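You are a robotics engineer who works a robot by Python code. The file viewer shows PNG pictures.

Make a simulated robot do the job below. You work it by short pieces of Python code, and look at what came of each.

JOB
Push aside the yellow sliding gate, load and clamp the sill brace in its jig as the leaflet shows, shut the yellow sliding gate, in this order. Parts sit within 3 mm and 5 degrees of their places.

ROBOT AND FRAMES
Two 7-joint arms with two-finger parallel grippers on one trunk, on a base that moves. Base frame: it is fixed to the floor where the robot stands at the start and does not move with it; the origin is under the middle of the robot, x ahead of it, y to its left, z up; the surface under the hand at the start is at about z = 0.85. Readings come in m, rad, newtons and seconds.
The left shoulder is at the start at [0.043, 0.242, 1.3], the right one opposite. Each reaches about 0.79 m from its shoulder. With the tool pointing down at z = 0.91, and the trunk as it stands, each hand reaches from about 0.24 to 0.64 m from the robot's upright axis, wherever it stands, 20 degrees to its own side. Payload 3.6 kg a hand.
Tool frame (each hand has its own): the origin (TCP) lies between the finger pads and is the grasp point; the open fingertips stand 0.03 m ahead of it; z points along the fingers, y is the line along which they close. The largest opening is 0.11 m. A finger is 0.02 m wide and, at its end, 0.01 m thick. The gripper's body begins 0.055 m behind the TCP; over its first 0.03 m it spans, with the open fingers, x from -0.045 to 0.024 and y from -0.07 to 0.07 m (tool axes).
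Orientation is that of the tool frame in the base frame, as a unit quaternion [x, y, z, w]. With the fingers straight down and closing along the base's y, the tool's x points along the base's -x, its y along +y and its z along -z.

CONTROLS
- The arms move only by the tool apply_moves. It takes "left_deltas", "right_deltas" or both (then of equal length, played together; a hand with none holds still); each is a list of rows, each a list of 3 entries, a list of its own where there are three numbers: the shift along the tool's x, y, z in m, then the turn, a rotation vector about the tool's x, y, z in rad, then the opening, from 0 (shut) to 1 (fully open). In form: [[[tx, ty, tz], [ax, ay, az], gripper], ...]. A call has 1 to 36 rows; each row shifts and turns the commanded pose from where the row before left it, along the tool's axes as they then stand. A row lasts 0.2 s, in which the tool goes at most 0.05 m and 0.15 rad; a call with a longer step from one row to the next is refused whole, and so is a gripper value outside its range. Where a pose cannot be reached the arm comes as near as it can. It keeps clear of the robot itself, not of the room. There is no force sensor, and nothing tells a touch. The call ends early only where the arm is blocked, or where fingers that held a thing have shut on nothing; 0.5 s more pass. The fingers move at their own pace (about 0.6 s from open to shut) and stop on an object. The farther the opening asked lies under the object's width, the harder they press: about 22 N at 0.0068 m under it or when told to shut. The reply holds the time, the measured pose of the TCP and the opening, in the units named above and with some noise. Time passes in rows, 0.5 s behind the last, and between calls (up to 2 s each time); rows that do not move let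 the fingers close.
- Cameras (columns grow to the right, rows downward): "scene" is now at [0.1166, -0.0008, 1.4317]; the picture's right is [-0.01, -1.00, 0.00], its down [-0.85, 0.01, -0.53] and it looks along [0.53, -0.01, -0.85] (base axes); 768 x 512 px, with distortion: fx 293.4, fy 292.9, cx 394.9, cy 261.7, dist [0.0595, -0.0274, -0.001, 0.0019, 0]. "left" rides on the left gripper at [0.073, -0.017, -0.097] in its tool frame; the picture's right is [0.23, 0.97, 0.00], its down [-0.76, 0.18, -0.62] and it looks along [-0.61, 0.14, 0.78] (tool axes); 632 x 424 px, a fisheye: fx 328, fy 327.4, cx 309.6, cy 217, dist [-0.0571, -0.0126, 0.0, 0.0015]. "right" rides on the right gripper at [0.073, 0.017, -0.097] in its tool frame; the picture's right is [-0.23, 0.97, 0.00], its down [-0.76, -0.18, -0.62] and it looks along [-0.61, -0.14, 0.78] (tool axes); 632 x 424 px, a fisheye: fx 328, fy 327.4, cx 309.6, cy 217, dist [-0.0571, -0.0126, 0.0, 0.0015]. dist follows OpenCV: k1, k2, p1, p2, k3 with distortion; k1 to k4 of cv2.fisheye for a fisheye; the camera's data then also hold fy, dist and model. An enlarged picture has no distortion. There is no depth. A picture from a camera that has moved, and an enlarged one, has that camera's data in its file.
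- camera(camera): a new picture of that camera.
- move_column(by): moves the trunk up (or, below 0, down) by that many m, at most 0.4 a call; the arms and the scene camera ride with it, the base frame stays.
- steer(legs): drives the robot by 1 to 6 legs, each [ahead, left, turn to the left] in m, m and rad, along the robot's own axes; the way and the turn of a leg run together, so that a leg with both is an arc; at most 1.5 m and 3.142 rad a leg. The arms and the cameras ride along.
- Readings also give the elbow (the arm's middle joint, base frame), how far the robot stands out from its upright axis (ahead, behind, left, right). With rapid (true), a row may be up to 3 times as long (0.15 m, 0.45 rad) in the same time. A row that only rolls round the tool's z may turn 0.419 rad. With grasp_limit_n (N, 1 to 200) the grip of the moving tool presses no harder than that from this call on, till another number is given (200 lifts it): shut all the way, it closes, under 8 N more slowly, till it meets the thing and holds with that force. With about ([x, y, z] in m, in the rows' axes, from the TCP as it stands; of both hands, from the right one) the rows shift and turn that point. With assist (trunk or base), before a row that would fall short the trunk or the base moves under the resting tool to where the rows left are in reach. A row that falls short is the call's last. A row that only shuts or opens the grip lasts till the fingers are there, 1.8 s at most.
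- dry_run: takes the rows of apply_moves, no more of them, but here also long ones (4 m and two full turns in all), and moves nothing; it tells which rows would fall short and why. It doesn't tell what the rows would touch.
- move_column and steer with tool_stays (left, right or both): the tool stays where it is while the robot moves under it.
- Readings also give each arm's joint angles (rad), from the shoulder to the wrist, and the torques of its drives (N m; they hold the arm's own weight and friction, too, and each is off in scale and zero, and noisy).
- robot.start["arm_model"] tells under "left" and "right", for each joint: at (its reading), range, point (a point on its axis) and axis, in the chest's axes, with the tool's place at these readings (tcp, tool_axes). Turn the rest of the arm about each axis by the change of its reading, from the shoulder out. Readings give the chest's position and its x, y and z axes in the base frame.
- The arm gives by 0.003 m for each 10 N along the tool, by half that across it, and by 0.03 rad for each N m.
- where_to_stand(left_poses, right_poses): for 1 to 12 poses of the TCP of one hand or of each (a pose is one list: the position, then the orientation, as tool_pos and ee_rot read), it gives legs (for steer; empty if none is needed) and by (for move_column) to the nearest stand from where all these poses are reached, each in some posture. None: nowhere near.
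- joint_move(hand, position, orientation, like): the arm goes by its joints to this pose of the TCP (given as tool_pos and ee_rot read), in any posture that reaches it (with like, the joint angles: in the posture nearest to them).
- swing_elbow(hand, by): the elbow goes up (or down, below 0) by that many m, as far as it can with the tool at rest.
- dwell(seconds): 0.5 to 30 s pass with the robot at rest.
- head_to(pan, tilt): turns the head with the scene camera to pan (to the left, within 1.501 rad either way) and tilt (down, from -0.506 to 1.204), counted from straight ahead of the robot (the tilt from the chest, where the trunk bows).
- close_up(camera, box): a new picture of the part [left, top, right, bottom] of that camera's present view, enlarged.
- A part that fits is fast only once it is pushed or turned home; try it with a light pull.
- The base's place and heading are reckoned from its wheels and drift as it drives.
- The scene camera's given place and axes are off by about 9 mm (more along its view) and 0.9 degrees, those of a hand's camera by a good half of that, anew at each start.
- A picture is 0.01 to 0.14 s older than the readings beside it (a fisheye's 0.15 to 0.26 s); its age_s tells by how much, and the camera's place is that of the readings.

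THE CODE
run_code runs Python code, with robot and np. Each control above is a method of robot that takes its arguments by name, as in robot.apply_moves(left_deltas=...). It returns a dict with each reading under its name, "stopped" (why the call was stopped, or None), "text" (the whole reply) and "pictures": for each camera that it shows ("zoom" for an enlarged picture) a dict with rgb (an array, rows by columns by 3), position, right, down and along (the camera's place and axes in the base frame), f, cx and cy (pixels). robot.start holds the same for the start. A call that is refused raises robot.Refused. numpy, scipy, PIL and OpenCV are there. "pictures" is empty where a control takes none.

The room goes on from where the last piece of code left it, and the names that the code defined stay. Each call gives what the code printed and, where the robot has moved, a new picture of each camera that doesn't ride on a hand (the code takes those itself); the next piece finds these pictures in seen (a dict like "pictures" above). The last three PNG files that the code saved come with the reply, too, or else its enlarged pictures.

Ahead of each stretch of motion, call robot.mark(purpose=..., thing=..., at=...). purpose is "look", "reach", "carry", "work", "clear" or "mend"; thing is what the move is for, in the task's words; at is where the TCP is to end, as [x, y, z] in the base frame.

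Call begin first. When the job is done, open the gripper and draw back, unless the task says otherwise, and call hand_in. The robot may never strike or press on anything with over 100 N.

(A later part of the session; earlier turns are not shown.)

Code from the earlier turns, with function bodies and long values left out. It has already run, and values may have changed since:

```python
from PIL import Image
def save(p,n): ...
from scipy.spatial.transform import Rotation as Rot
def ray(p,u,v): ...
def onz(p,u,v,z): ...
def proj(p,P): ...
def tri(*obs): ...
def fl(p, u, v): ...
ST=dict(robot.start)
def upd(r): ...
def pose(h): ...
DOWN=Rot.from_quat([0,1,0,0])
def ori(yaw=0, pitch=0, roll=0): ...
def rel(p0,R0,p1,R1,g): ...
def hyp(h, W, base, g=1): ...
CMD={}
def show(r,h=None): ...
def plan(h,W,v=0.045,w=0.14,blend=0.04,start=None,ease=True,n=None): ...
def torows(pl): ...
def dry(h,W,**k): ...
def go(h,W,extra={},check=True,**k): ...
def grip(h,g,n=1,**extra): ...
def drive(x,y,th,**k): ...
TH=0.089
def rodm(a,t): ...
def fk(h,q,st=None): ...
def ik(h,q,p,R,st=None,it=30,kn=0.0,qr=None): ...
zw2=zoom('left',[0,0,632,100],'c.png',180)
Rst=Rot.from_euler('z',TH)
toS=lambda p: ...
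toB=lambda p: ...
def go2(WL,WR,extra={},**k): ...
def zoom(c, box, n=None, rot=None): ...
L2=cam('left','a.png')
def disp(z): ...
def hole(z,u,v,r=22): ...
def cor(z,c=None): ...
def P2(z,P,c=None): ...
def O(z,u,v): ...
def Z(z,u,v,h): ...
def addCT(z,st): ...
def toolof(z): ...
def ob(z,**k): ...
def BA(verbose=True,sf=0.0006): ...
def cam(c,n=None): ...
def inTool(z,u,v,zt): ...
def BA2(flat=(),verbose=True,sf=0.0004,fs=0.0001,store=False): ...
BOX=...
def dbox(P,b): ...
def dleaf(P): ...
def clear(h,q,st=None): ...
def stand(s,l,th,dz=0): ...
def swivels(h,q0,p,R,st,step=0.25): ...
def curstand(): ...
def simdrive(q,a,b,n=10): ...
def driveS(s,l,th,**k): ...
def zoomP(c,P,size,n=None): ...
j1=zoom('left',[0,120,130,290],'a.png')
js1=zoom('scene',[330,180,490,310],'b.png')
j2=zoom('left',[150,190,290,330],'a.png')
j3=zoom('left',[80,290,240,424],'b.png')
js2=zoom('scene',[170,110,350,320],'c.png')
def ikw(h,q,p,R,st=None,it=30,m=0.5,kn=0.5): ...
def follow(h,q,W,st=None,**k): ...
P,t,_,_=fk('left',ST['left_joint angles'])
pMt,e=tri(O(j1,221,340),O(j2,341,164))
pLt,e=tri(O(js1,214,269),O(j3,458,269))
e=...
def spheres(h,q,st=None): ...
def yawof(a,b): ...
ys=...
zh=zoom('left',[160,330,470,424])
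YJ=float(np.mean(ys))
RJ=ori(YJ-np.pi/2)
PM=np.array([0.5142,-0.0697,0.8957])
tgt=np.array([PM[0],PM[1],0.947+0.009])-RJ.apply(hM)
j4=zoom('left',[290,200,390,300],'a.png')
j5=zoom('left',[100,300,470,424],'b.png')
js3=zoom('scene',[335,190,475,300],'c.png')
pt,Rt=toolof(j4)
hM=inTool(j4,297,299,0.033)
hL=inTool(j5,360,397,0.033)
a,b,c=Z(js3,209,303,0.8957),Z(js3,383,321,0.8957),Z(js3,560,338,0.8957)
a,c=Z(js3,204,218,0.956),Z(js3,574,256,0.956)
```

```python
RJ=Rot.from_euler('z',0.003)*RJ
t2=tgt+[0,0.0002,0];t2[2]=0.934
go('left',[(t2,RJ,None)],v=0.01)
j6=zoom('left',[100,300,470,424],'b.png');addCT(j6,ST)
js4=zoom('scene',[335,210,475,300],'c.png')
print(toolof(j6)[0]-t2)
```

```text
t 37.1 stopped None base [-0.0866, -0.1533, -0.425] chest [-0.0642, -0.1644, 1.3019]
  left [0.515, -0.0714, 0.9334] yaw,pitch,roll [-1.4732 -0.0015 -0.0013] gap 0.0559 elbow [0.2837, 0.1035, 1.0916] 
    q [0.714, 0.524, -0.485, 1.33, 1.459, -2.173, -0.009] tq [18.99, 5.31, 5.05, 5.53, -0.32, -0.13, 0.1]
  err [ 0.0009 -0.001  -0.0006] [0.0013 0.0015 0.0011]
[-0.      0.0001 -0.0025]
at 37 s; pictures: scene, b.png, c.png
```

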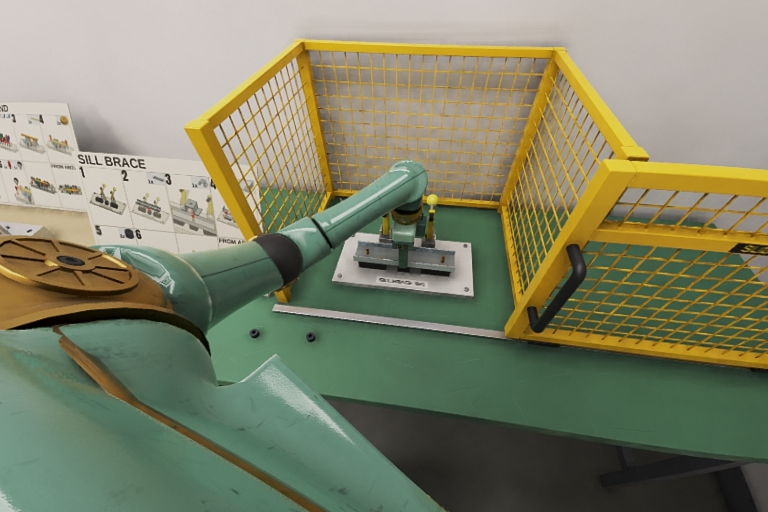

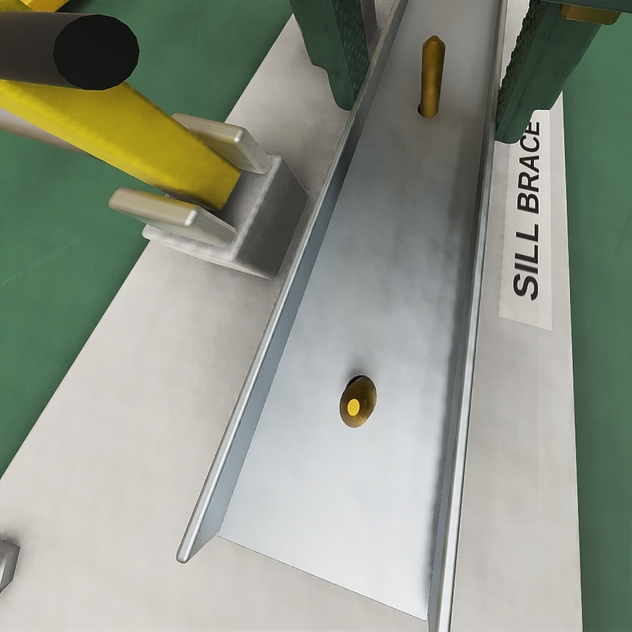

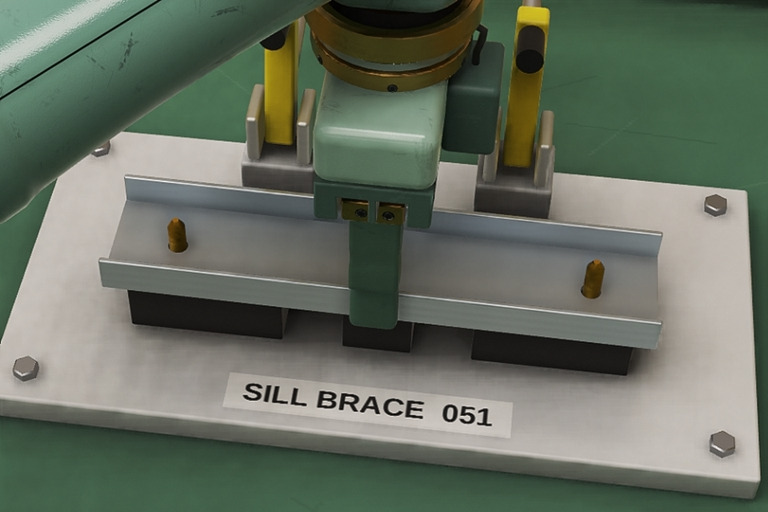

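```python
t3=t2-[0,0,0.0012]
go('left',[(t3,RJ,None)],v=0.01)
print('tcp',toolof(cam('left'))[0])
robot.mark(purpose='clear',thing='sill brace channel',at=list(toB([0.5,-0.2,1.35])))
grip('left',0.6)
js5=zoom('scene',[335,210,475,300],'c.png')
def axisdist(z,u,v,c):
    o,d=ray(*O(z,u,v));t=((np.array(c)-o[:2])@d[:2])/(d[:2]@d[:2]);P=o+t*d;return round(float(np.linalg.norm(P[:2]-c)),3),round(float(P[2]),3)
for uv in((604,160),(604,185),(586,215),(566,268),(530,325),(631,160),(600,130)): print(uv,axisdist(L2,*uv,[-0.154,0.0324]))
st=stand(*curstand())
W=[(t3+[-0.002,0,0.13],RJ,None),(toB([0.5,-0.2,1.17]),ori(-0.8),None),(toB([0.48,-0.17,1.35]),ori(TH),None)]
o=follow('left',ST['left_joint angles'],W,st)
print([clear('left',a[0],st)[0] for a in o],max(a[1] for a in o),o[-1],toS(fk('left',o[-1][0],st)[0][3]))
simdrive(o[-1][0],curstand(),(0.0,0.22,-0.425))
```

```text
t 37.6 stopped None base [-0.0867, -0.1533, -0.425] chest [-0.0668, -0.1633, 1.302]
  left [0.515, -0.0713, 0.9335] yaw,pitch,roll [-1.4732 -0.003  -0.0027] gap 0.0559 elbow [0.2832, 0.102, 1.0947] 
    q [0.717, 0.524, -0.485, 1.323, 1.459, -2.173, -0.012] tq [19.84, 4.84, 5.23, 5.43, -0.63, -0.14, 0.09]
  err [ 0.0009 -0.0009  0.0007] [0.0027 0.003  0.0011]
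tcp [ 0.5148 -0.0713  0.9319]
t 38.5 stopped None base [-0.0866, -0.1533, -0.425] chest [-0.0665, -0.1633, 1.302]
  left [0.5158, -0.0692, 0.9335] yaw,pitch,roll [-1.476  -0.0016 -0.0042] gap 0.0658 elbow [0.2832, 0.102, 1.0947] 
    q [0.719, 0.524, -0.485, 1.319, 1.461, -2.173, -0.016] tq [15.47, 4.38, 3.83, 4.35, -0.11, -0.06, 0.08]
(604, 160) (0.035, 0.859)
(604, 185) (0.065, 0.818)
(586, 215) (0.072, 0.73)
(566, 268) (0.125, 0.591)
(530, 325) (0.188, 0.374)
(631, 160) (0.086, 0.912)
(600, 130) (0.004, 0.904)
[0.04, 0.029, 0.012, 0.001, 0.004, 0.013, 0.026, 0.039, 0.046, 0.049, 0.057, 0.071, 0.086, 0.103, 0.122, 0.132] 1.1501208961554043e-06 (array([ 2.176 ,  0.6001, -1.7123,  1.1721,  2.8568, -2.4326,  2.0468]), np.float64(7.44988654016927e-08)) [0.3362 0.0598 1.4386]
   0.0 [ 0.48 -0.17  1.35] (0.132, 'upper', 'lwall') (0.244, 'body', 'shelf') [-0.0344 -0.6764  1.1299]
   0.1 [ 0.49   -0.1335  1.35  ] (0.115, 'upper', 'lwall') (0.281, 'body', 'shelf') [-0.0244 -0.6399  1.1299]
   0.2 [ 0.5   -0.097  1.35 ] (0.103, 'upper', 'lwall') (0.298, 'body', 'side') [-0.0144 -0.6034  1.1299]
   0.3 [ 0.51   -0.0605  1.35  ] (0.097, 'upper', 'lwall') (0.286, 'body', 'handle') [-0.0044 -0.5669  1.1299]
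   0.4 [ 0.52  -0.024  1.35 ] (0.095, 'upper', 'lwall') (0.263, 'body', 'handle') [ 0.0056 -0.5304  1.1299]
   0.5 [0.5299 0.0125 1.35  ] (0.102, 'upper', 'lwall') (0.243, 'body', 'handle') [ 0.0156 -0.4939  1.1299]
   0.6 [0.5399 0.049  1.35  ] (0.115, 'upper', 'lwall') (0.227, 'body', 'handle') [ 0.0256 -0.4574  1.1299]
   0.7 [0.5499 0.0855 1.35  ] (0.127, 'body', 'lwall') (0.216, 'body', 'handle') [ 0.0355 -0.4209  1.1299]
   0.8 [0.5599 0.122  1.35  ] (0.127, 'body', 'lwall') (0.208, 'body', 'handle') [ 0.0455 -0.3844  1.1299]
   0.9 [0.5699 0.1585 1.35  ] (0.127, 'body', 'lwall') (0.204, 'body', 'handle') [ 0.0555 -0.3479  1.1299]
   1.0 [0.5799 0.195  1.35  ] (0.127, 'body', 'lwall') (0.207, 'body', 'handle') [ 0.0655 -0.3114  1.1299]
at 38 s; pictures: scene, c.png
```

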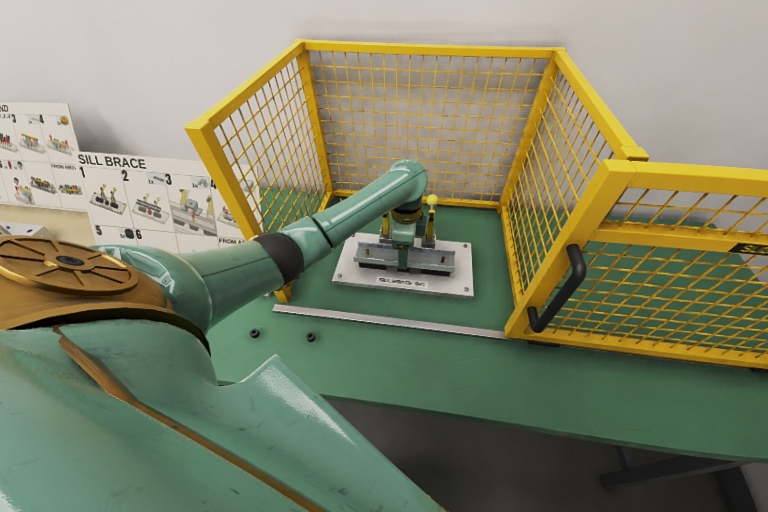

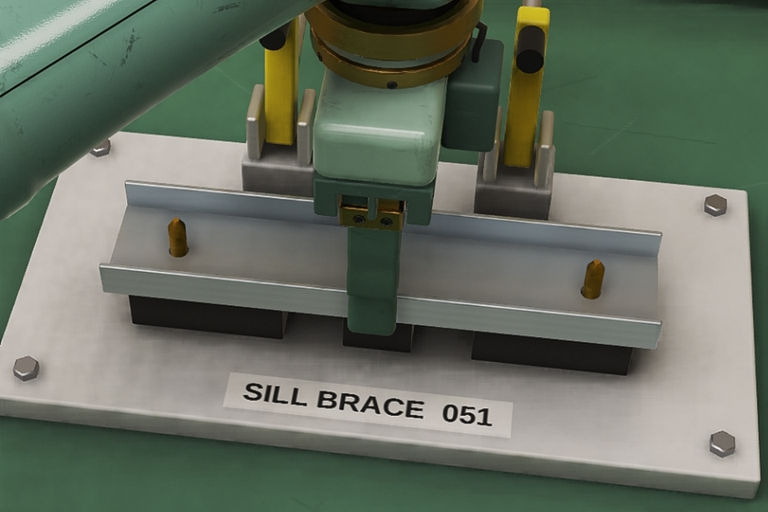

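```python
def sim(W,h='left',st=None,q=None,pr=True):
    o=follow(h,ST[h+'_joint angles'] if q is None else q,W,st)
    c=[clear(h,a[0],st) for a in o]
    if pr: print([a[0] for a in c],min(c),'ikerr',round(max(a[1] for a in o),4),np.round(o[-1][0],2),'elbow',toS(fk(h,o[-1][0],st)[0][3]))
    return o[-1][0],min(c)[0]
W=[(t3+[-0.002,0,0.115],RJ,None),(toB([0.545,-0.22,1.11]),ori(-1.2),None),(toB([0.54,-0.17,1.35]),ori(-0.5),None),(toB([0.52,0.135,1.355]),ori(TH),0.7)]
q,c=sim(W);dry('left',W,blend=0.06)
SP=(0.03,0.22,-0.425)
simdrive(q,curstand(),SP)
```

```text
[0.04, 0.028, 0.016, 0.031, 0.067, 0.094, 0.093, 0.086, 0.09, 0.107, 0.13, 0.132, 0.12, 0.114, 0.12, 0.129, 0.131, 0.131, 0.131] (0.016, 'upper', 'lwall') ikerr 0.0022 [ 2.77  1.07 -2.47  1.18  2.86 -2.42  1.38] elbow [0.2648 0.2287 1.4426]
19 rows: left hand would fall short: row 15, 17 (row 15: joint 5 at its end (1 is at the shoulder); short by 0.01 m and 0.017 rad; another posture of the arm reaches the last pose; with assist the robot looks for a place from which the rows are in reach)
   0.0 [0.5203 0.1351 1.3539] (0.131, 'body', 'lwall') (0.244, 'body', 'shelf') [-0.0344 -0.6764  1.1299]
   0.1 [0.5333 0.1716 1.3539] (0.131, 'body', 'lwall') (0.281, 'body', 'shelf') [-0.0214 -0.6399  1.1299]
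   0.2 [0.5463 0.2081 1.3539] (0.131, 'body', 'lwall') (0.298, 'body', 'side') [-0.0084 -0.6034  1.1299]
   0.3 [0.5592 0.2446 1.3539] (0.132, 'body', 'lwall') (0.278, 'body', 'handle') [ 0.0046 -0.5669  1.1299]
   0.4 [0.5722 0.2811 1.3539] (0.141, 'body', 'lwall') (0.252, 'body', 'handle') [ 0.0176 -0.5304  1.1299]
   0.5 [0.5852 0.3176 1.3539] (0.157, 'body', 'lwall') (0.229, 'body', 'handle') [ 0.0306 -0.4939  1.1299]
   0.6 [0.5982 0.3541 1.3539] (0.172, 'upper', 'lwall') (0.21, 'body', 'handle') [ 0.0436 -0.4574  1.1299]
   0.7 [0.6112 0.3906 1.3539] (0.183, 'upper', 'lwall') (0.196, 'body', 'handle') [ 0.0565 -0.4209  1.1299]
   0.8 [0.6242 0.4271 1.3539] (0.197, 'upper', 'lwall') (0.184, 'body', 'handle') [ 0.0695 -0.3844  1.1299]
   0.9 [0.6372 0.4636 1.3539] (0.212, 'upper', 'lwall') (0.179, 'body', 'handle') [ 0.0825 -0.3479  1.1299]
   1.0 [0.6502 0.5001 1.3539] (0.232, 'upper', 'lwall') (0.181, 'body', 'handle') [ 0.0955 -0.3114  1.1299]
at 38 s; pictures: scene
```

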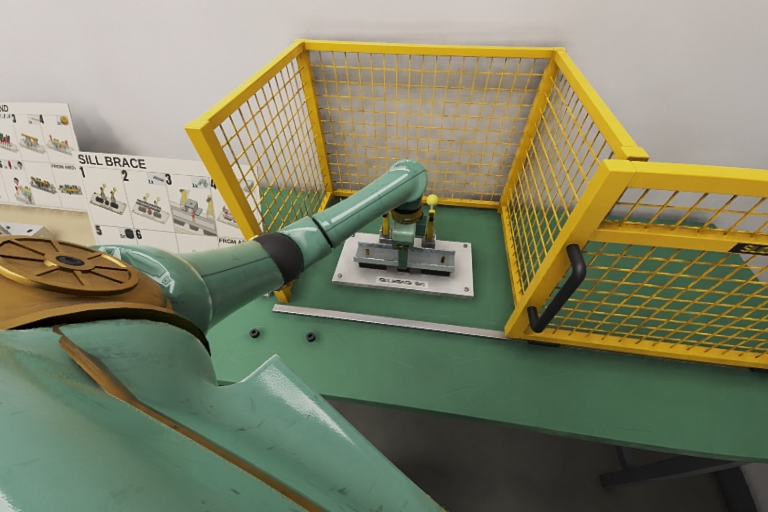

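```python
def oriS(yaw,pitch=0,roll=0): # spin about the tool axis, then lean in bench axes
    return Rst*Rot.from_euler('x',roll)*Rot.from_euler('y',-pitch)*Rot.from_euler('z',yaw)*DOWN
W=[(t3+[-0.002,0,0.115],oriS(-1.56,0,0.2),None),(toB([0.545,-0.2,1.11]),oriS(-1.25,0.1,0.2),None),(toB([0.56,-0.13,1.34]),oriS(-0.6,0.35,0.1),None),(toB([0.55,0.12,1.345]),oriS(0,0.35),0.7)]
q,c=sim(W)
if c>0.025 and dry('left',W,blend=0.06):
    go('left',W,blend=0.06)
    c=min(clear('left',ST['left_joint angles'],stand(*(curstand()*(1-f)+f*np.array(SP)))) for f in np.linspace(0,1,11));print(c)
    js6=zoom('scene',[330,180,490,310],'b.png')
    if c[0]>0.05:
        robot.mark(purpose='reach',thing='top hat bracket',at=list(toB([0.65,0.5,0.89])))
        driveS(*SP)
        L5=cam('left','a.png')
```

```text
[0.042, 0.03, 0.024, 0.042, 0.076, 0.083, 0.067, 0.058, 0.062, 0.076, 0.081, 0.074, 0.07, 0.068, 0.073, 0.084, 0.089] (0.024, 'upper', 'lwall') ikerr 0.0 [ 2.13  1.29 -1.45  1.44  2.34 -2.43  1.52] elbow [0.285  0.2489 1.3585]
at 38 s; pictures: none, as the robot has not moved
```

```python
def drivecheck(b):
    a=curstand();return min(min(clear(h,ST[h+'_joint angles'],stand(*(a*(1-f)+f*np.array(b)))) for h in('left','right')) for f in np.linspace(0,1,15))
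go('left',W,blend=0.06)
c=drivecheck(SP);print(c)
js6=zoom('scene',[330,180,490,310],'b.png')
Lc=cam('left','c.png');addCT(Lc,ST)
ca1=zoomP('left',[0.70,0.14,0.86],70);cs1=zoomP('scene',[0.70,0.14,0.86],90)
if c[0]>0.05:
    robot.mark(purpose='reach',thing='top hat bracket',at=list(toB([0.65,0.5,0.89])))
    driveS(*SP)
    L5=cam('left','a.png')
```

```text
t 42.3 stopped None base [-0.0866, -0.1533, -0.425] chest [-0.0664, -0.1633, 1.3017]
  left [0.5406, 0.1671, 1.3455] yaw,pitch,roll [0.0878 0.3521 0.0027] gap 0.0758 elbow [0.2642, 0.2706, 1.3509] 
    q [2.075, 1.283, -1.381, 1.435, 2.342, -2.463, 1.538] tq [10.54, -5.96, 5.14, -0.53, -0.29, -0.15, 0.09]
  err [ 0.0034 -0.0013  0.0005] [ 0.0028 -0.0019 -0.0012]
(0.085, 'upper', 'lwall')
t 45.4 stopped None base [0.0062, 0.2143, -0.422] chest [0.0289, 0.2021, 1.3018]
  left [0.6341, 0.5347, 1.3456] yaw,pitch,roll [0.0898 0.3521 0.0023] gap 0.0758 elbow [0.3571, 0.6378, 1.3553] 
    q [2.075, 1.281, -1.382, 1.433, 2.342, -2.464, 1.538] tq [11.14, -5.78, 5.33, -0.25, -0.25, -0.14, 0.14]
  right [0.1208, -0.3115, 1.1287] yaw,pitch,roll [-0.4115  0.3015 -0.0006] gap 0.0541 elbow [-0.218, -0.2898, 1.3314] 
    q [1.225, 1.819, -1.18, 2.337, -2.087, 1.466, -3.009] tq [3.55, 7.56, 7.56, -2.96, -0.29, -0.35, 0.09]
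at 45 s; pictures: scene, b.png, c.png, a.png
```

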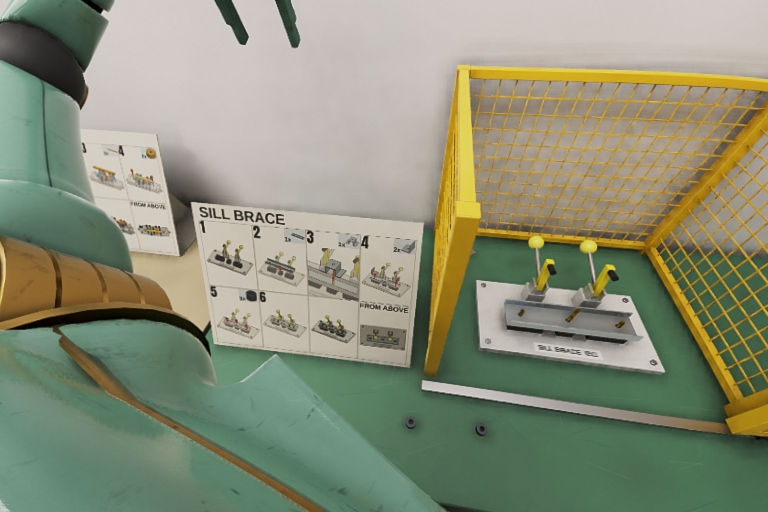

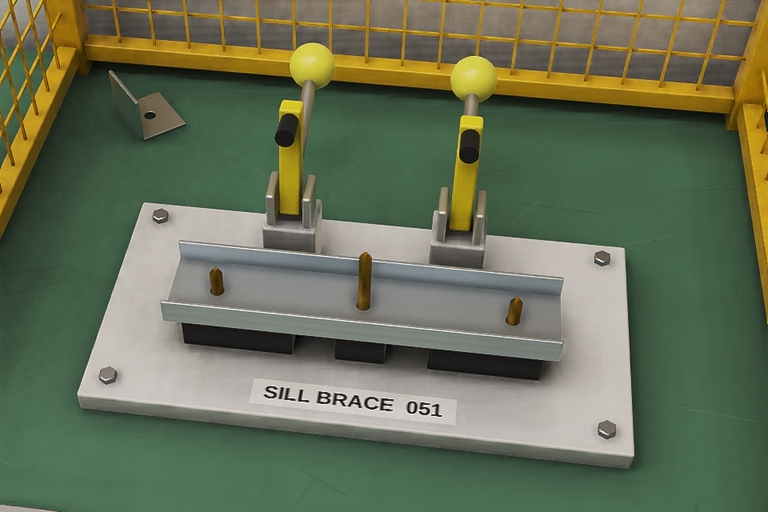

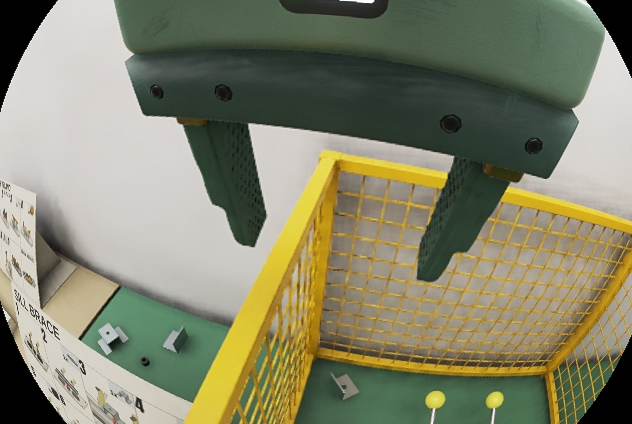

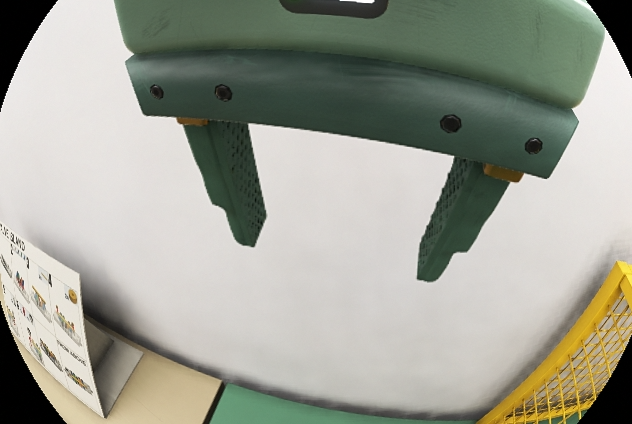

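```python
for n,uv,h in(('hat',(108,333),0.877),('sleeve',(145,360),0.86),('angle',(174,342),0.852),('table back-left',(121,286),0.85)): print(n,Z(Lc,*uv,h),toS(Z(Lc,*uv,h)))
print(toS(Z(L5,228,383,0.85)),toS(Z(L5,380,417,0.85)),'leaf2 bottom right',toS(Z(L5,105,418,0.85)))
w1=zoom('left',[130,380,470,424],'a.png')
Image.fromarray(disp(Lc)).crop((70,280,230,400)).resize((960,720),Image.BICUBIC).save('b.png')
S5=seen['scene'];print('leaf2 top right',toS(tri(O(S5,157,135),O(L5,79,274))[0]),'leaf top L,R',toS(Z(S5,191,202,1.108)),toS(Z(S5,423,223,1.108)),'bottom R',toS(Z(S5,411,367,0.852)))
```

```text
hat [0.5883 0.6296 0.877 ] [0.6419 0.5748 0.877 ]
sleeve [0.5905 0.5223 0.86  ] [0.6346 0.4677 0.86  ]
angle [0.6672 0.4975 0.852 ] [0.7087 0.4362 0.852 ]
table back-left [0.7296 0.727  0.85  ] [0.7914 0.6592 0.85  ]
[0.7927 0.652  0.85  ] [0.7958 0.3684 0.85  ] leaf2 bottom right [0.5897 0.8452 0.85  ]
leaf2 top right [0.74   0.8457 1.1121] leaf top L,R [0.5246 0.6288 1.108 ] [0.5297 0.2027 1.108 ] bottom R [0.3758 0.197  0.852 ]
at 45 s; pictures: a.png, b.png
```

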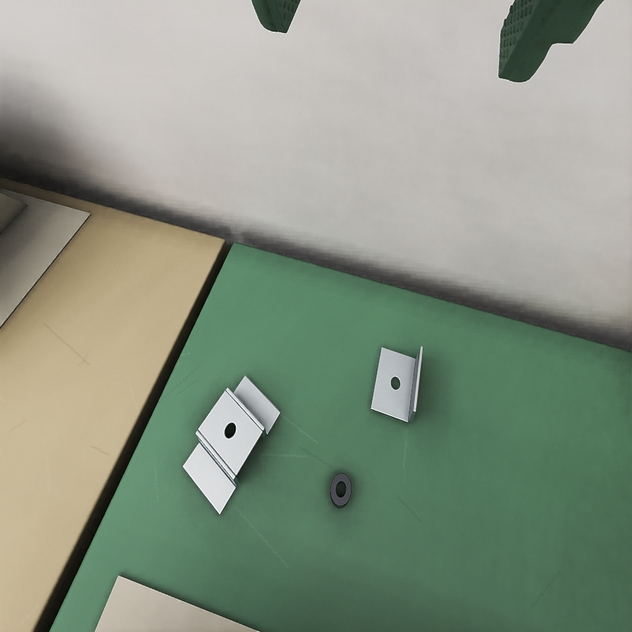

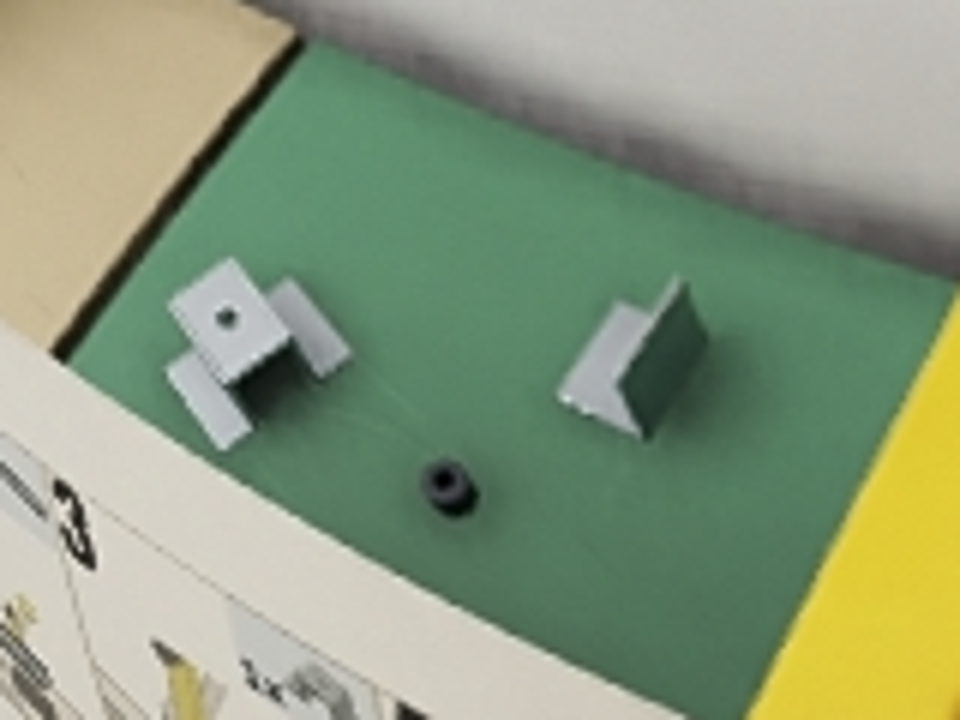

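```python
BOX['wall']=([0.8,-2,0],[1,3,3]);BOX['leaf2']=([0.58,0.835,0.85],[0.8,1.3,1.12])
BOX['lwall']=([0.36,0.143,0.85],[0.79,0.18,1.27])
def dleaf(P):
    a=np.array([0.373,0.85]);b=np.array([0.53,1.112]);Q=P[:,[0,2]];t=np.clip((Q-a)@(b-a)/((b-a)@(b-a)),0,1)
    return np.hypot(np.linalg.norm(Q-a-t[:,None]*(b-a),axis=1),np.maximum(np.maximum(0.195-P[:,1],P[:,1]-0.632),0))
F=[Z(w1,*uv,0.852) for uv in((183,466),(220,514),(281,412),(245,376))]
ax=(F[2]+F[3]-F[0]-F[1])/2;print(np.mean(F,0),np.linalg.norm(ax),np.linalg.norm(F[0]-F[1]),np.arctan2(ax[1],ax[0]),Z(w1,230,430,0.877))
print('leaf corner',toS(Z(w1,118,576,1.108)),'sleeve',Z(w1,341,489,0.86),'angle',Z(w1,395,383,0.852))
HP=np.mean(F,0);RH=ori(np.arctan2(ax[1],ax[0])-np.pi/2)
W=[([HP[0]+0.01,HP[1],1.19],RH,0.55),([HP[0],HP[1],0.97],RH,None),([HP[0],HP[1],0.89],RH,None)]
for dz in(0,0.06):
    st=stand(*curstand(),dz=dz)
    q,c=sim(W,st=st)
    for q in swivels('left',q,np.array(W[-1][0]),RH,st,0.3)[:6]: print('  ',np.round(q,2),toS(fk('left',q,st)[0][3]),clear('left',q,st))
dry('left',W,w=0.148)
```

```text
[0.5896 0.6264 0.852 ] 0.07063079960907599 0.04724382517348649 -0.2649054262189904 [0.5899 0.6273 0.877 ]
leaf corner [0.5638 0.5487 1.108 ] sleeve [0.5918 0.523  0.86  ] angle [0.6725 0.4965 0.852 ]
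[0.116, 0.11, 0.104, 0.098, 0.093, 0.087, 0.083, 0.078, 0.075, 0.073, 0.071, 0.07, 0.071, 0.073, 0.075, 0.077, 0.06, 0.043, 0.043, 0.044, 0.014, 0.002] (0.002, 'fore', 'leaf') ikerr 0.0 [ 1.09  1.31 -1.67  1.12  2.03 -1.12 -1.34] elbow [0.4068 0.6103 1.2427]
   [ 1.56  1.24 -2.36  1.12  2.26 -0.94 -1.45] [0.4268 0.5933 1.2713] (0.015, 'fore', 'leaf')
   [ 1.42  1.28 -2.13  1.12  2.17 -1.   -1.4 ] [0.4192 0.6008 1.2613] (0.01, 'fore', 'leaf')
   [ 1.26  1.3  -1.9   1.12  2.1  -1.06 -1.37] [0.4127 0.6062 1.2519] (0.006, 'fore', 'leaf')
   [ 1.09  1.31 -1.67  1.12  2.03 -1.12 -1.34] [0.4068 0.6103 1.2427] (0.002, 'fore', 'leaf')
   [ 0.93  1.31 -1.43  1.12  1.98 -1.17 -1.31] [0.4011 0.6134 1.2333] (-0.002, 'fore', 'leaf')
   [ 0.76  1.3  -1.2   1.12  1.92 -1.23 -1.29] [0.3954 0.6158 1.2232] (-0.006, 'fore', 'leaf')
[0.116, 0.11, 0.104, 0.098, 0.093, 0.087, 0.083, 0.078, 0.075, 0.073, 0.071, 0.07, 0.071, 0.073, 0.075, 0.077, 0.06, 0.043, 0.043, 0.053, 0.026, 0.012] (0.012, 'fore', 'leaf') ikerr 0.0 [ 0.99  1.15 -1.71  0.89  2.13 -0.98 -1.5 ] elbow [0.4209 0.5789 1.2654]
   [ 1.32  1.08 -2.38  0.9   2.53 -0.8  -1.69] [0.4445 0.5559 1.2902] (0.025, 'fore', 'leaf')
   [ 1.23  1.11 -2.17  0.9   2.38 -0.86 -1.61] [0.4365 0.5653 1.2828] (0.021, 'fore', 'leaf')
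   [ 1.11  1.14 -1.94  0.89  2.25 -0.92 -1.55] [0.4286 0.573  1.2745] (0.016, 'fore', 'leaf')
   [ 0.99  1.15 -1.71  0.89  2.13 -0.98 -1.5 ] [0.4209 0.5789 1.2654] (0.012, 'fore', 'leaf')
   [ 0.86  1.15 -1.47  0.89  2.03 -1.05 -1.47] [0.4133 0.5834 1.2557] (0.007, 'fore', 'leaf')
   [ 0.73  1.14 -1.24  0.89  1.93 -1.12 -1.44] [0.4056 0.5863 1.245 ] (0.002, 'fore', 'leaf')
21 rows: every row is in reach
at 45 s; pictures: scene
```

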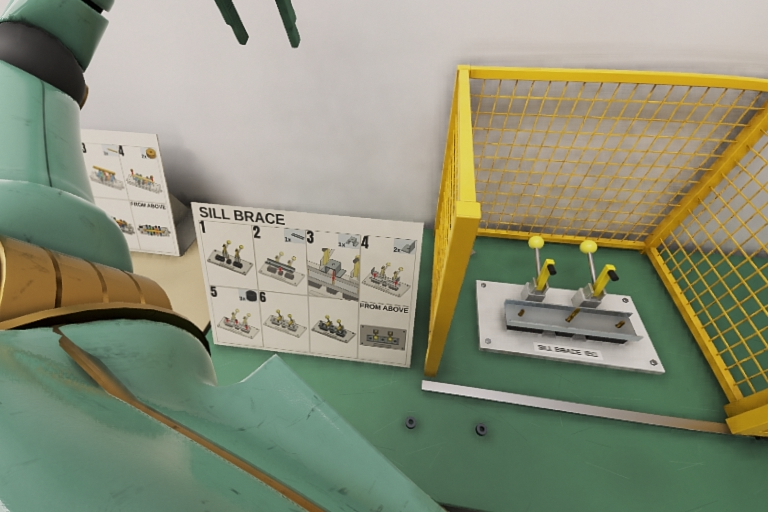

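```python
print('foot',toS(Z(w1,118,576,0.852)))
BOX['foot']=([0.38,0.2,0.85],[0.555,0.63,0.86])
zw2['cam']='left'
for z,uv in((zw2,(326,470)),(zw2,(340,464)),(zw2,(400,482)),(L2,(445,368))):
    print([np.round(Z(z,*uv,h)[:2]-[-0.154,0.0324],3) for h in(0.05,0.25)])
targets={'hat':(HP,RH,0.89),'sleeve':(np.array([0.592,0.523]),ori(TH-1.57),0.882),'angle':(np.array([0.673,0.48]),ori(TH),0.895)}
for th in(-0.7,-0.95):
  for s_ in(0.05,):
    for l_ in(0.18,0.27):
      for dz in(0.05,0.12):
        st=stand(s_,l_,th,dz);out=[]
        for n,(P,R,zz) in targets.items():
            q,c=sim([([P[0]+0.01,P[1],1.19],R,0.5),([P[0],P[1],zz],R,None)],st=st,pr=False)
            out.append((n,c,clear('left',q,st),round(q[3],2)))
        print(th,s_,l_,dz,out)
```

```text
foot [0.5586 0.6207 0.852 ]
[array([0.105, 0.251]), array([0.13 , 0.268])]
[array([0.159, 0.171]), array([0.176, 0.2  ])]
[array([ 0.195, -0.198]), array([ 0.207, -0.115])]
[array([0.021, 0.233]), array([0.083, 0.285])]
-0.7 0.05 0.18 0.05 [('hat', -0.026, (-0.026, 'fore', 'leaf'), np.float64(1.12)), ('sleeve', -0.034, (-0.026, 'fore', 'leaf'), np.float64(1.39)), ('angle', 0.035, (0.045, 'fore', 'wall'), np.float64(1.1))]
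-0.7 0.05 0.18 0.12 [('hat', -0.011, (-0.011, 'fore', 'leaf'), np.float64(0.77)), ('sleeve', 0.035, (0.042, 'fore', 'leaf'), np.float64(1.11)), ('angle', 0.035, (0.045, 'fore', 'wall'), np.float64(0.76))]
-0.7 0.05 0.27 0.05 [('hat', -0.025, (-0.025, 'fore', 'leaf'), np.float64(1.36)), ('sleeve', 0.035, (0.041, 'fore', 'leaf'), np.float64(1.5)), ('angle', 0.035, (0.045, 'fore', 'wall'), np.float64(1.17))]
-0.7 0.05 0.27 0.12 [('hat', 0.033, (0.049, 'fore', 'leaf'), np.float64(1.08)), ('sleeve', 0.035, (0.045, 'fore', 'leaf'), np.float64(1.24)), ('angle', 0.035, (0.045, 'fore', 'wall'), np.float64(0.85))]
-0.95 0.05 0.18 0.05 [('hat', -0.023, (-0.023, 'fore', 'leaf'), np.float64(1.05)), ('sleeve', -0.028, (-0.028, 'fore', 'leaf'), np.float64(1.4)), ('angle', -0.009, (-0.009, 'fore', 'leaf'), np.float64(1.18))]
-0.95 0.05 0.18 0.12 [('hat', -0.001, (-0.001, 'fore', 'leaf'), np.float64(0.66)), ('sleeve', -0.019, (-0.019, 'fore', 'leaf'), np.float64(1.12)), ('angle', 0.015, (0.015, 'fore', 'leaf'), np.float64(0.86))]
-0.95 0.05 0.27 0.05 [('hat', -0.022, (-0.022, 'fore', 'leaf'), np.float64(1.36)), ('sleeve', -0.022, (-0.022, 'fore', 'leaf'), np.float64(1.56)), ('angle', -0.016, (-0.016, 'fore', 'leaf'), np.float64(1.3))]
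-0.95 0.05 0.27 0.12 [('hat', -0.011, (-0.011, 'fore', 'leaf'), np.float64(1.08)), ('sleeve', -0.023, (-0.023, 'fore', 'leaf'), np.float64(1.31)), ('angle', 0.026, (0.045, 'fore', 'wall'), np.float64(1.02))]
at 45 s; pictures: none, as the robot has not moved
```

```python
qe=np.array([1.42,1.28,-2.13,1.12,2.17,-1.0,-1.4])
def upq(P,R,st,q3=-2.1):
    q0_=qe.copy();q0_[6]+=((R*RH.inv()).as_rotvec()[2])
    sw=swivels('left',q0_,np.array(P),R,st,0.15)
    return min(sw,key=lambda q:abs(q[2]-q3)) if sw else None
for th in(-0.425,-0.7,-0.95):
  for s_,l_ in((0.03,0.22),(0.06,0.22),(0.06,0.3)):
      for dz in(0.06,0.13):
        st=stand(s_,l_,th,dz);out=[]
        for n,(P,R,zz) in targets.items():
            q=upq([P[0],P[1],zz],R,st)
            if q is not None: out.append((n,clear('left',q,st)[::2],np.round(q[[0,1,2,3]],1).tolist()))
        print(th,s_,l_,dz,out)
```

```text
-0.425 0.03 0.22 0.06 [('hat', (0.022, 'leaf'), [1.2, 1.1, -2.1, 1.0]), ('sleeve', (0.018, 'leaf'), [1.3, 1.0, -2.1, 1.1]), ('angle', (0.045, 'leaf'), [1.2, 0.7, -2.0, 0.5])]
-0.425 0.03 0.22 0.13 [('hat', (0.018, 'leaf'), [0.9, 0.9, -2.1, 0.4]), ('sleeve', (0.022, 'leaf'), [1.1, 0.8, -2.1, 0.8])]
-0.425 0.06 0.22 0.06 [('hat', (0.028, 'leaf'), [1.2, 1.2, -2.1, 1.1]), ('sleeve', (0.027, 'leaf'), [1.3, 1.1, -2.1, 1.3]), ('angle', (0.045, 'wall'), [1.3, 0.8, -2.1, 0.9])]
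-0.425 0.06 0.22 0.13 [('hat', (0.034, 'leaf'), [1.0, 1.0, -2.1, 0.8]), ('sleeve', (0.032, 'leaf'), [1.1, 0.9, -2.1, 1.0])]
-0.425 0.06 0.3 0.06 [('hat', (0.033, 'leaf'), [1.3, 1.2, -2.1, 1.3]), ('sleeve', (0.031, 'leaf'), [1.3, 1.0, -2.1, 1.3]), ('angle', (0.045, 'wall'), [1.3, 0.7, -2.1, 0.8])]
-0.425 0.06 0.3 0.13 [('hat', (0.039, 'leaf'), [1.1, 1.0, -2.1, 1.0]), ('sleeve', (0.034, 'leaf'), [1.1, 0.8, -2.1, 1.0])]
-0.7 0.03 0.22 0.06 [('hat', (0.039, 'leaf'), [1.0, 1.5, -2.1, 1.1]), ('sleeve', (0.035, 'leaf'), [1.1, 1.4, -2.0, 1.3]), ('angle', (0.045, 'wall'), [1.2, 1.2, -2.1, 1.0])]
-0.7 0.03 0.22 0.13 [('hat', (0.038, 'leaf'), [0.6, 1.2, -1.9, 0.7]), ('sleeve', (0.039, 'leaf'), [0.9, 1.2, -2.1, 1.0]), ('angle', (0.045, 'wall'), [0.9, 0.9, -2.1, 0.5])]
-0.7 0.06 0.22 0.06 [('hat', (0.045, 'leaf'), [1.0, 1.5, -2.1, 1.3]), ('sleeve', (0.041, 'leaf'), [1.1, 1.5, -2.1, 1.5]), ('angle', (0.045, 'wall'), [1.2, 1.3, -2.1, 1.2])]
-0.7 0.06 0.22 0.13 [('hat', (0.048, 'leaf'), [0.7, 1.3, -2.0, 0.9]), ('sleeve', (0.046, 'leaf'), [0.9, 1.2, -2.1, 1.2]), ('angle', (0.045, 'wall'), [1.0, 1.1, -2.1, 0.8])]
-0.7 0.06 0.3 0.06 [('hat', (0.047, 'leaf'), [1.1, 1.5, -2.1, 1.4]), ('sleeve', (0.044, 'leaf'), [1.2, 1.4, -2.1, 1.5]), ('angle', (0.045, 'wall'), [1.3, 1.2, -2.1, 1.2])]
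-0.7 0.06 0.3 0.13 [('hat', (0.052, 'leaf'), [0.9, 1.3, -2.1, 1.2]), ('sleeve', (0.048, 'leaf'), [1.0, 1.2, -2.1, 1.3]), ('angle', (0.045, 'wall'), [1.0, 1.0, -2.0, 0.9])]
-0.95 0.03 0.22 0.06 [('hat', (-0.025, 'leaf'), [2.6, 2.5, -2.1, 1.1]), ('sleeve', (0.047, 'leaf'), [0.7, 1.6, -2.1, 1.4]), ('angle', (0.045, 'wall'), [0.9, 1.5, -2.1, 1.1])]
-0.95 0.03 0.22 0.13 [('hat', (0.037, 'leaf'), [-0.4, 1.2, -0.8, 0.7]), ('sleeve', (0.046, 'leaf'), [0.2, 1.4, -1.6, 1.1]), ('angle', (0.045, 'wall'), [0.6, 1.2, -1.8, 0.7])]
-0.95 0.06 0.22 0.06 [('hat', (-0.024, 'leaf'), [2.4, 2.6, -2.2, 1.2]), ('sleeve', (0.054, 'leaf'), [0.8, 1.6, -2.1, 1.5]), ('angle', (0.045, 'wall'), [1.0, 1.6, -2.1, 1.3])]
-0.95 0.06 0.22 0.13 [('hat', (0.047, 'leaf'), [-0.7, 1.2, -0.6, 0.9]), ('sleeve', (0.054, 'leaf'), [0.3, 1.4, -1.7, 1.2]), ('angle', (0.045, 'wall'), [0.7, 1.3, -2.1, 1.0])]
-0.95 0.06 0.3 0.06 [('hat', (0.061, 'leaf'), [0.7, 1.7, -2.1, 1.4]), ('sleeve', (0.054, 'leaf'), [1.0, 1.6, -2.1, 1.6]), ('angle', (0.045, 'wall'), [1.1, 1.5, -2.1, 1.3])]
-0.95 0.06 0.3 0.13 [('hat', (0.059, 'leaf'), [-0.1, 1.4, -1.3, 1.2]), ('sleeve', (0.058, 'leaf'), [0.8, 1.4, -2.1, 1.3]), ('angle', (0.045, 'wall'), [0.9, 1.3, -2.1, 1.1])]
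at 45 s; pictures: none, as the robot has not moved
```

```python
SP=(0.055,0.30,-0.72)
def pre(P,R,b):
    # pose now that becomes (P,R) after driving to stand b
    bx,by,bt=ST['robot x, y, heading'];Rb=Rot.from_euler('z',bt-b[2])
    return Rb.apply(np.array(P)-toB([b[0],b[1],0]))+[bx,by,0],Rb*R
p,R=pre([HP[0]+0.01,HP[1],1.2],RH,SP)
W=[(p,R,0.55)];q,c=sim(W)
if c>0.03:
    go('left',W,w=0.148)
    show(robot.move_column(by=0.09),'left');CMD.clear();print(ST['chest axes'])
    c=drivecheck(SP);print(c)
    if c[0]>0.04: driveS(*SP)
L6=cam('left','a.png');addCT(L6,ST)
```

```text
[0.122, 0.128, 0.133, 0.138, 0.144, 0.15, 0.156, 0.163, 0.171, 0.165, 0.153, 0.141, 0.136] (0.122, 'body', 'wall') ikerr 0.0 [ 1.75  1.96 -1.35  1.77  2.53 -2.44 -0.37] elbow [0.2497 0.7055 1.2967]
t 48.6 stopped None base [0.0061, 0.214, -0.422] chest [0.0279, 0.2028, 1.3006]
  left [0.4553, 0.69, 1.2021] yaw,pitch,roll [-1.5397 -0.0014 -0.0014] gap 0.0608 elbow [0.1862, 0.7208, 1.2914] 
    q [1.785, 1.955, -1.363, 1.77, 2.559, -2.487, -0.33] tq [1.56, -2.72, 6.29, -0.55, -0.03, -0.19, 0.13]
  err [-0.0025 -0.0006  0.0021] [ 0.0014  0.0014 -0.002 ]
t 50.4 stopped None base [0.0061, 0.214, -0.422] chest [0.0154, 0.2078, 1.3922]
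  left [0.4561, 0.691, 1.2896] yaw,pitch,roll [-1.5397 -0.0014 -0.0014] gap 0.0608 elbow [0.1703, 0.7088, 1.5045] 
    q [0.813, 2.114, -0.922, 1.744, 2.471, -1.752, -0.838] tq [2.66, 10.56, 6.22, -2.7, -0.01, -0.18, 0.11]
[[0.9108, -0.4121, -0.0265], [0.4122, 0.9111, -0.0001], [0.0242, -0.0109, 0.9996]]
(0.076, 'body', 'wall')
t 51.6 stopped None base [0.0295, 0.3032, -0.72] chest [0.0368, 0.2981, 1.3921]
  left [0.5999, 0.6312, 1.2894] yaw,pitch,roll [-1.8374  0.0032 -0.0024] gap 0.0608 elbow [0.3294, 0.7333, 1.5029] 
    q [0.812, 2.112, -0.92, 1.742, 2.473, -1.758, -0.836] tq [2.49, 10.88, 6.01, -2.95, -0.08, -0.11, 0.08]
  right [-0.0126, -0.2302, 1.2206] yaw,pitch,roll [-0.7092  0.305  -0.0027] gap 0.0541 elbow [-0.3226, -0.1114, 1.4837] 
    q [0.506, 1.92, -0.639, 2.297, -1.916, 1.183, -2.889] tq [4.46, 14.19, 7.51, -3.62, -0.48, -0.37, 0.18]
at 52 s; pictures: scene, a.png
```

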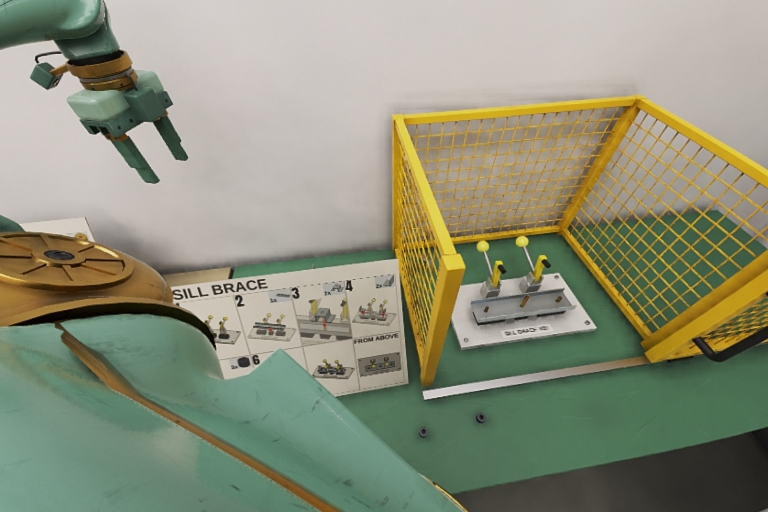

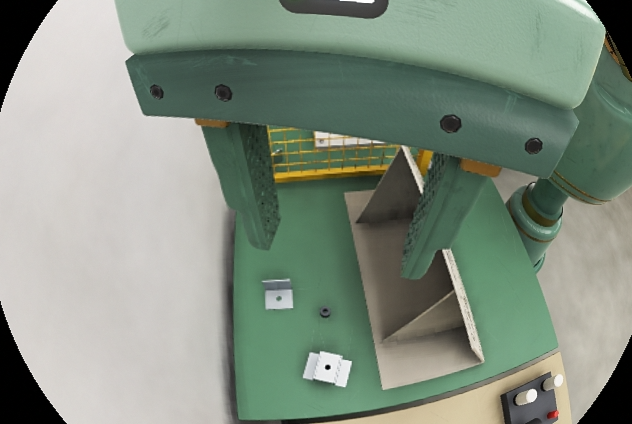

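```python
h1=zoom('left',[255,265,385,395],'a.png')
print('leaf top',toS(Z(L6,406,147,1.108)),toS(Z(L6,483,360,1.108)),'hat',Z(L6,328,367,0.877))
HP=Z(L6,328,367,0.877)
W=[([HP[0]+0.012,HP[1],1.05],RH,None),([HP[0]+0.003,HP[1],0.95],RH,None)]
q,c=sim(W+[([HP[0],HP[1],0.89],RH,None)])
if c>0.025: go('left',W)
h2=zoomP('left',HP,170,'b.png');addCT(h2,ST)
L7=cam('left','c.png');print(clear('left',ST['left_joint angles']))
```

```text
leaf top [0.5222 0.3491 1.108 ] [0.5196 0.6332 1.108 ] hat [0.6005 0.6242 0.877 ]
[0.073, 0.07, 0.068, 0.066, 0.063, 0.061, 0.059, 0.07, 0.061, 0.054] (0.054, 'fore', 'leaf') ikerr 0.0 [ 0.71  1.39 -1.74  1.24  2.03 -0.63 -1.26] elbow [0.5038 0.6186 1.3226]
t 53.8 stopped None base [0.0295, 0.3032, -0.72] chest [0.0347, 0.295, 1.3923]
  left [0.6021, 0.6238, 0.9492] yaw,pitch,roll [-1.8374 -0.      0.    ] gap 0.0608 elbow [0.431, 0.6863, 1.3675] 
    q [0.695, 1.562, -1.593, 1.429, 1.946, -0.766, -1.138] tq [4.65, 11.67, 3.74, -1.66, -0.17, -0.01, 0.13]
  err [-0.0014 -0.0004 -0.0008] [ 0.      0.     -0.0017]
(0.07, 'body', 'leaf')
at 54 s; pictures: scene, a.png, b.png, c.png
```

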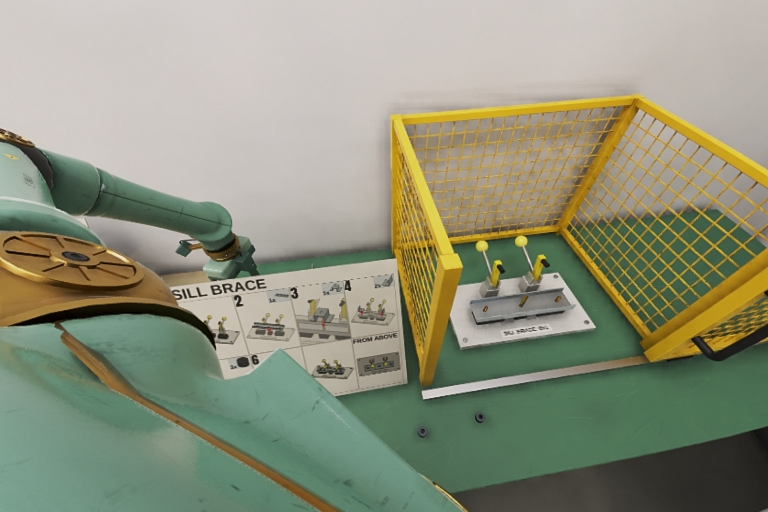

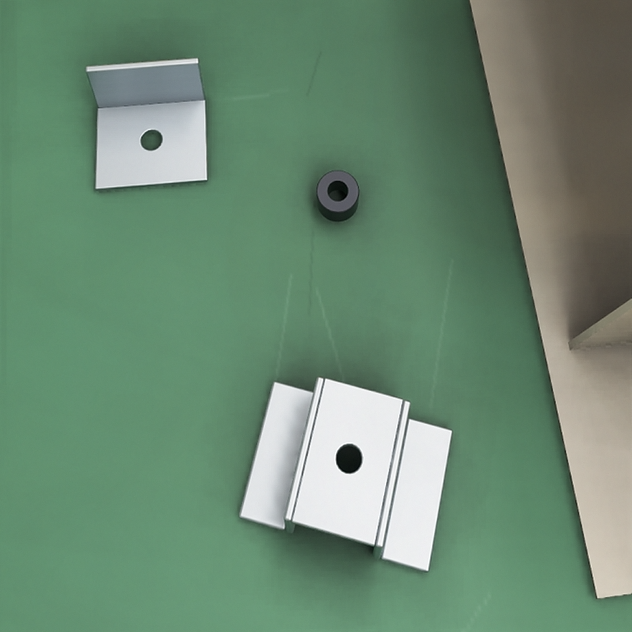

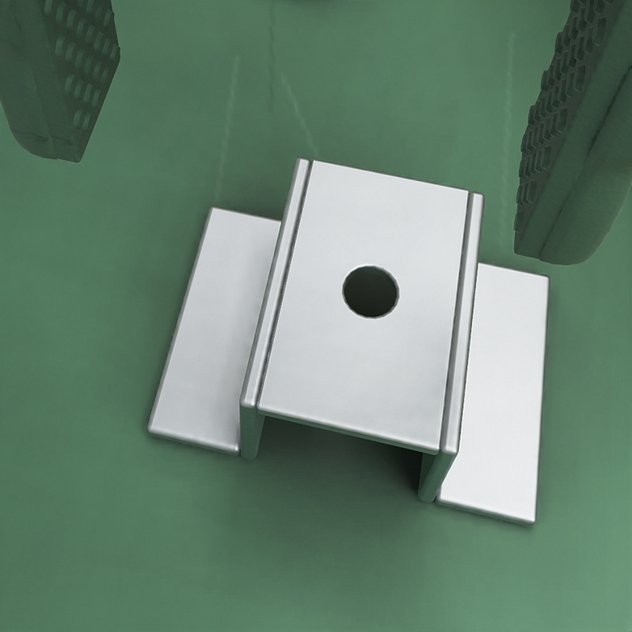

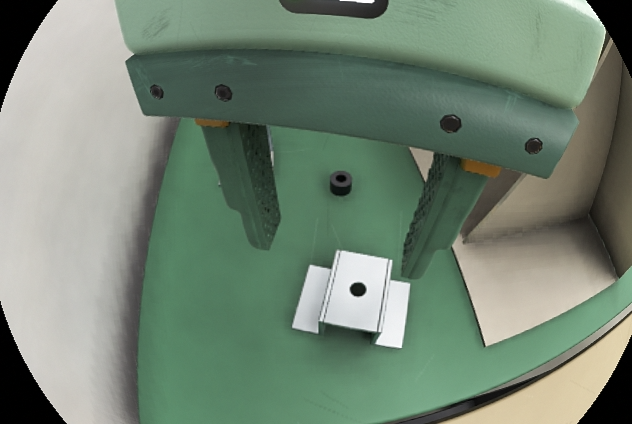

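```python
pairs=dict(hole=((349,458.5),(371,291.5)),f1=((274,381),(210,207)),f2=((452,430),(550,276)),f3=((429,571),(535,523)),f4=((239,516),(147,431)),t1=((318,377),(298,158)),t2=((410,402),(485,194)),t3=((383,546),(457,452)),t4=((285,519),(240,403)))
HX={}
for k,(a,b) in pairs.items(): HX[k],e=tri(O(h1,*a),O(h2,*b));print(k,HX[k],e)
F=[Z(h2,*pairs[k][1],0.852) for k in('f1','f2','f3','f4')];ax=(F[0]+F[3]-F[1]-F[2])/2
print(np.mean(F,0),np.linalg.norm(ax),np.linalg.norm(F[0]-F[3]),np.arctan2(ax[1],ax[0]))
for zz in(0.874,0.877,0.88):
    T=[Z(h2,*pairs[k][1],zz) for k in('t1','t2','t3','t4')];print(Z(h2,371,291.5,zz),np.mean(T,0),np.linalg.norm(T[0]-T[1]),np.linalg.norm(T[0]-T[3]))
hs=zoom('left',[310,155,370,215],'a.png')
print('sleeve',tri(O(h1,338,191),O(L7,341,178)))
A=[Z(h1,*uv,0.852) for uv in((97,108),(205,100),(207,180),(95,188),(151.5,140))];print(np.array(A),np.linalg.norm(A[0]-A[1]),np.linalg.norm(A[1]-A[2]),np.linalg.norm((A[0]+A[1])/2-A[4]),np.arctan2(*(A[3]-A[2])[1::-1]))
print([Z(h1,143,66,zz) for zz in(0.875,0.88,0.885)])
```

```text
hole [0.5966 0.6269 0.8844] [0.0066, 0.0066]
f1 [0.6249 0.5874 0.8373] [0.006, 0.006]
f2 [0.5595 0.6172 0.8687] [0.0057, 0.0057]
f3 [0.5752 0.6642 0.8942] [0.0047, 0.0047]
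f4 [0.6404 0.6292 0.8095] [0.006, 0.006]
t1 [0.6067 0.5959 0.8739] [0.0063, 0.0063]
t2 [0.5745 0.6106 0.8878] [0.0062, 0.0062]
t3 [0.5888 0.6583 0.9081] [0.0058, 0.0058]
t4 [0.6196 0.6406 0.8668] [0.0066, 0.0066]
[0.5903 0.6274 0.852 ] 0.07069420308994497 0.04719120518677869 -0.2596934173491248
[0.5893 0.6252 0.874 ] [0.5894 0.6252 0.874 ] 0.03606939465431634 0.04822216438353024
[0.5896 0.6265 0.877 ] [0.5898 0.6265 0.877 ] 0.035456424675019894 0.047402667982576314
[0.59   0.6278 0.88  ] [0.5902 0.6278 0.88  ] 0.034843454695723475 0.04658317158162239
sleeve (array([0.5965, 0.5186, 0.8554]), [0.0059, 0.0059])
[[0.7087 0.475  0.852 ]
 [0.6604 0.4729 0.852 ]
 [0.6586 0.5095 0.852 ]
 [0.7067 0.5113 0.852 ]
 [0.6835 0.4907 0.852 ]] 0.0483018673137099 0.036628515401501055 0.01681222652567372 0.036896549932413876
[array([0.6858, 0.4664, 0.875 ]), array([0.6851, 0.4687, 0.88  ]), array([0.6844, 0.4711, 0.885 ])]
at 54 s; pictures: a.png
```

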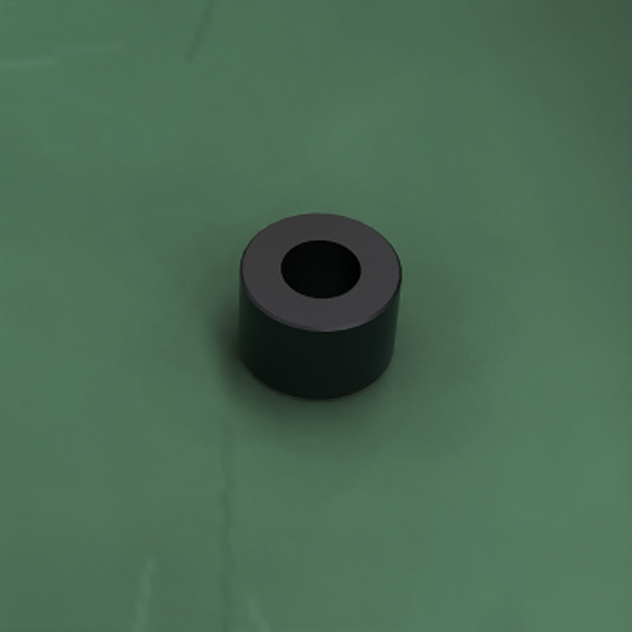

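```python
h3=zoomP('left',HP,170,'b.png');print(h3['position']-h2['position'],h3['age_s'],h2['age_s'],h1['age_s'],hole(h3,371,291,40),hole(h2,371,291,40))
print(Z(h3,*hole(h3,371,291,40),0.879))
print('sleeve',Z(hs,321,269,0.864),Z(L7,341,178,0.864),np.linalg.norm(Z(hs,240,270,0.864)-Z(hs,402,272,0.864)),np.linalg.norm(Z(hs,281,268,0.864)-Z(hs,361,270,0.864)))
b=Z(hs,317,399,0.85);print(b,[Z(hs,320,332,zz) for zz in(0.860,0.862,0.864)])
```

```text
[0. 0. 0.] 0.18 0.18 0.187 (np.float64(370.30026223776224), np.float64(291.68444055944053)) (np.float64(370.30712101354305), np.float64(291.6941896024465))
[0.59   0.6274 0.879 ]
sleeve [0.5923 0.527  0.864 ] [0.5916 0.5278 0.864 ] 0.017488774082198965 0.008642015966799295
[0.5926 0.5336 0.85  ] [array([0.5926, 0.5325, 0.86  ]), array([0.5928, 0.5343, 0.862 ]), array([0.593 , 0.5361, 0.864 ])]
at 54 s; pictures: b.png
```

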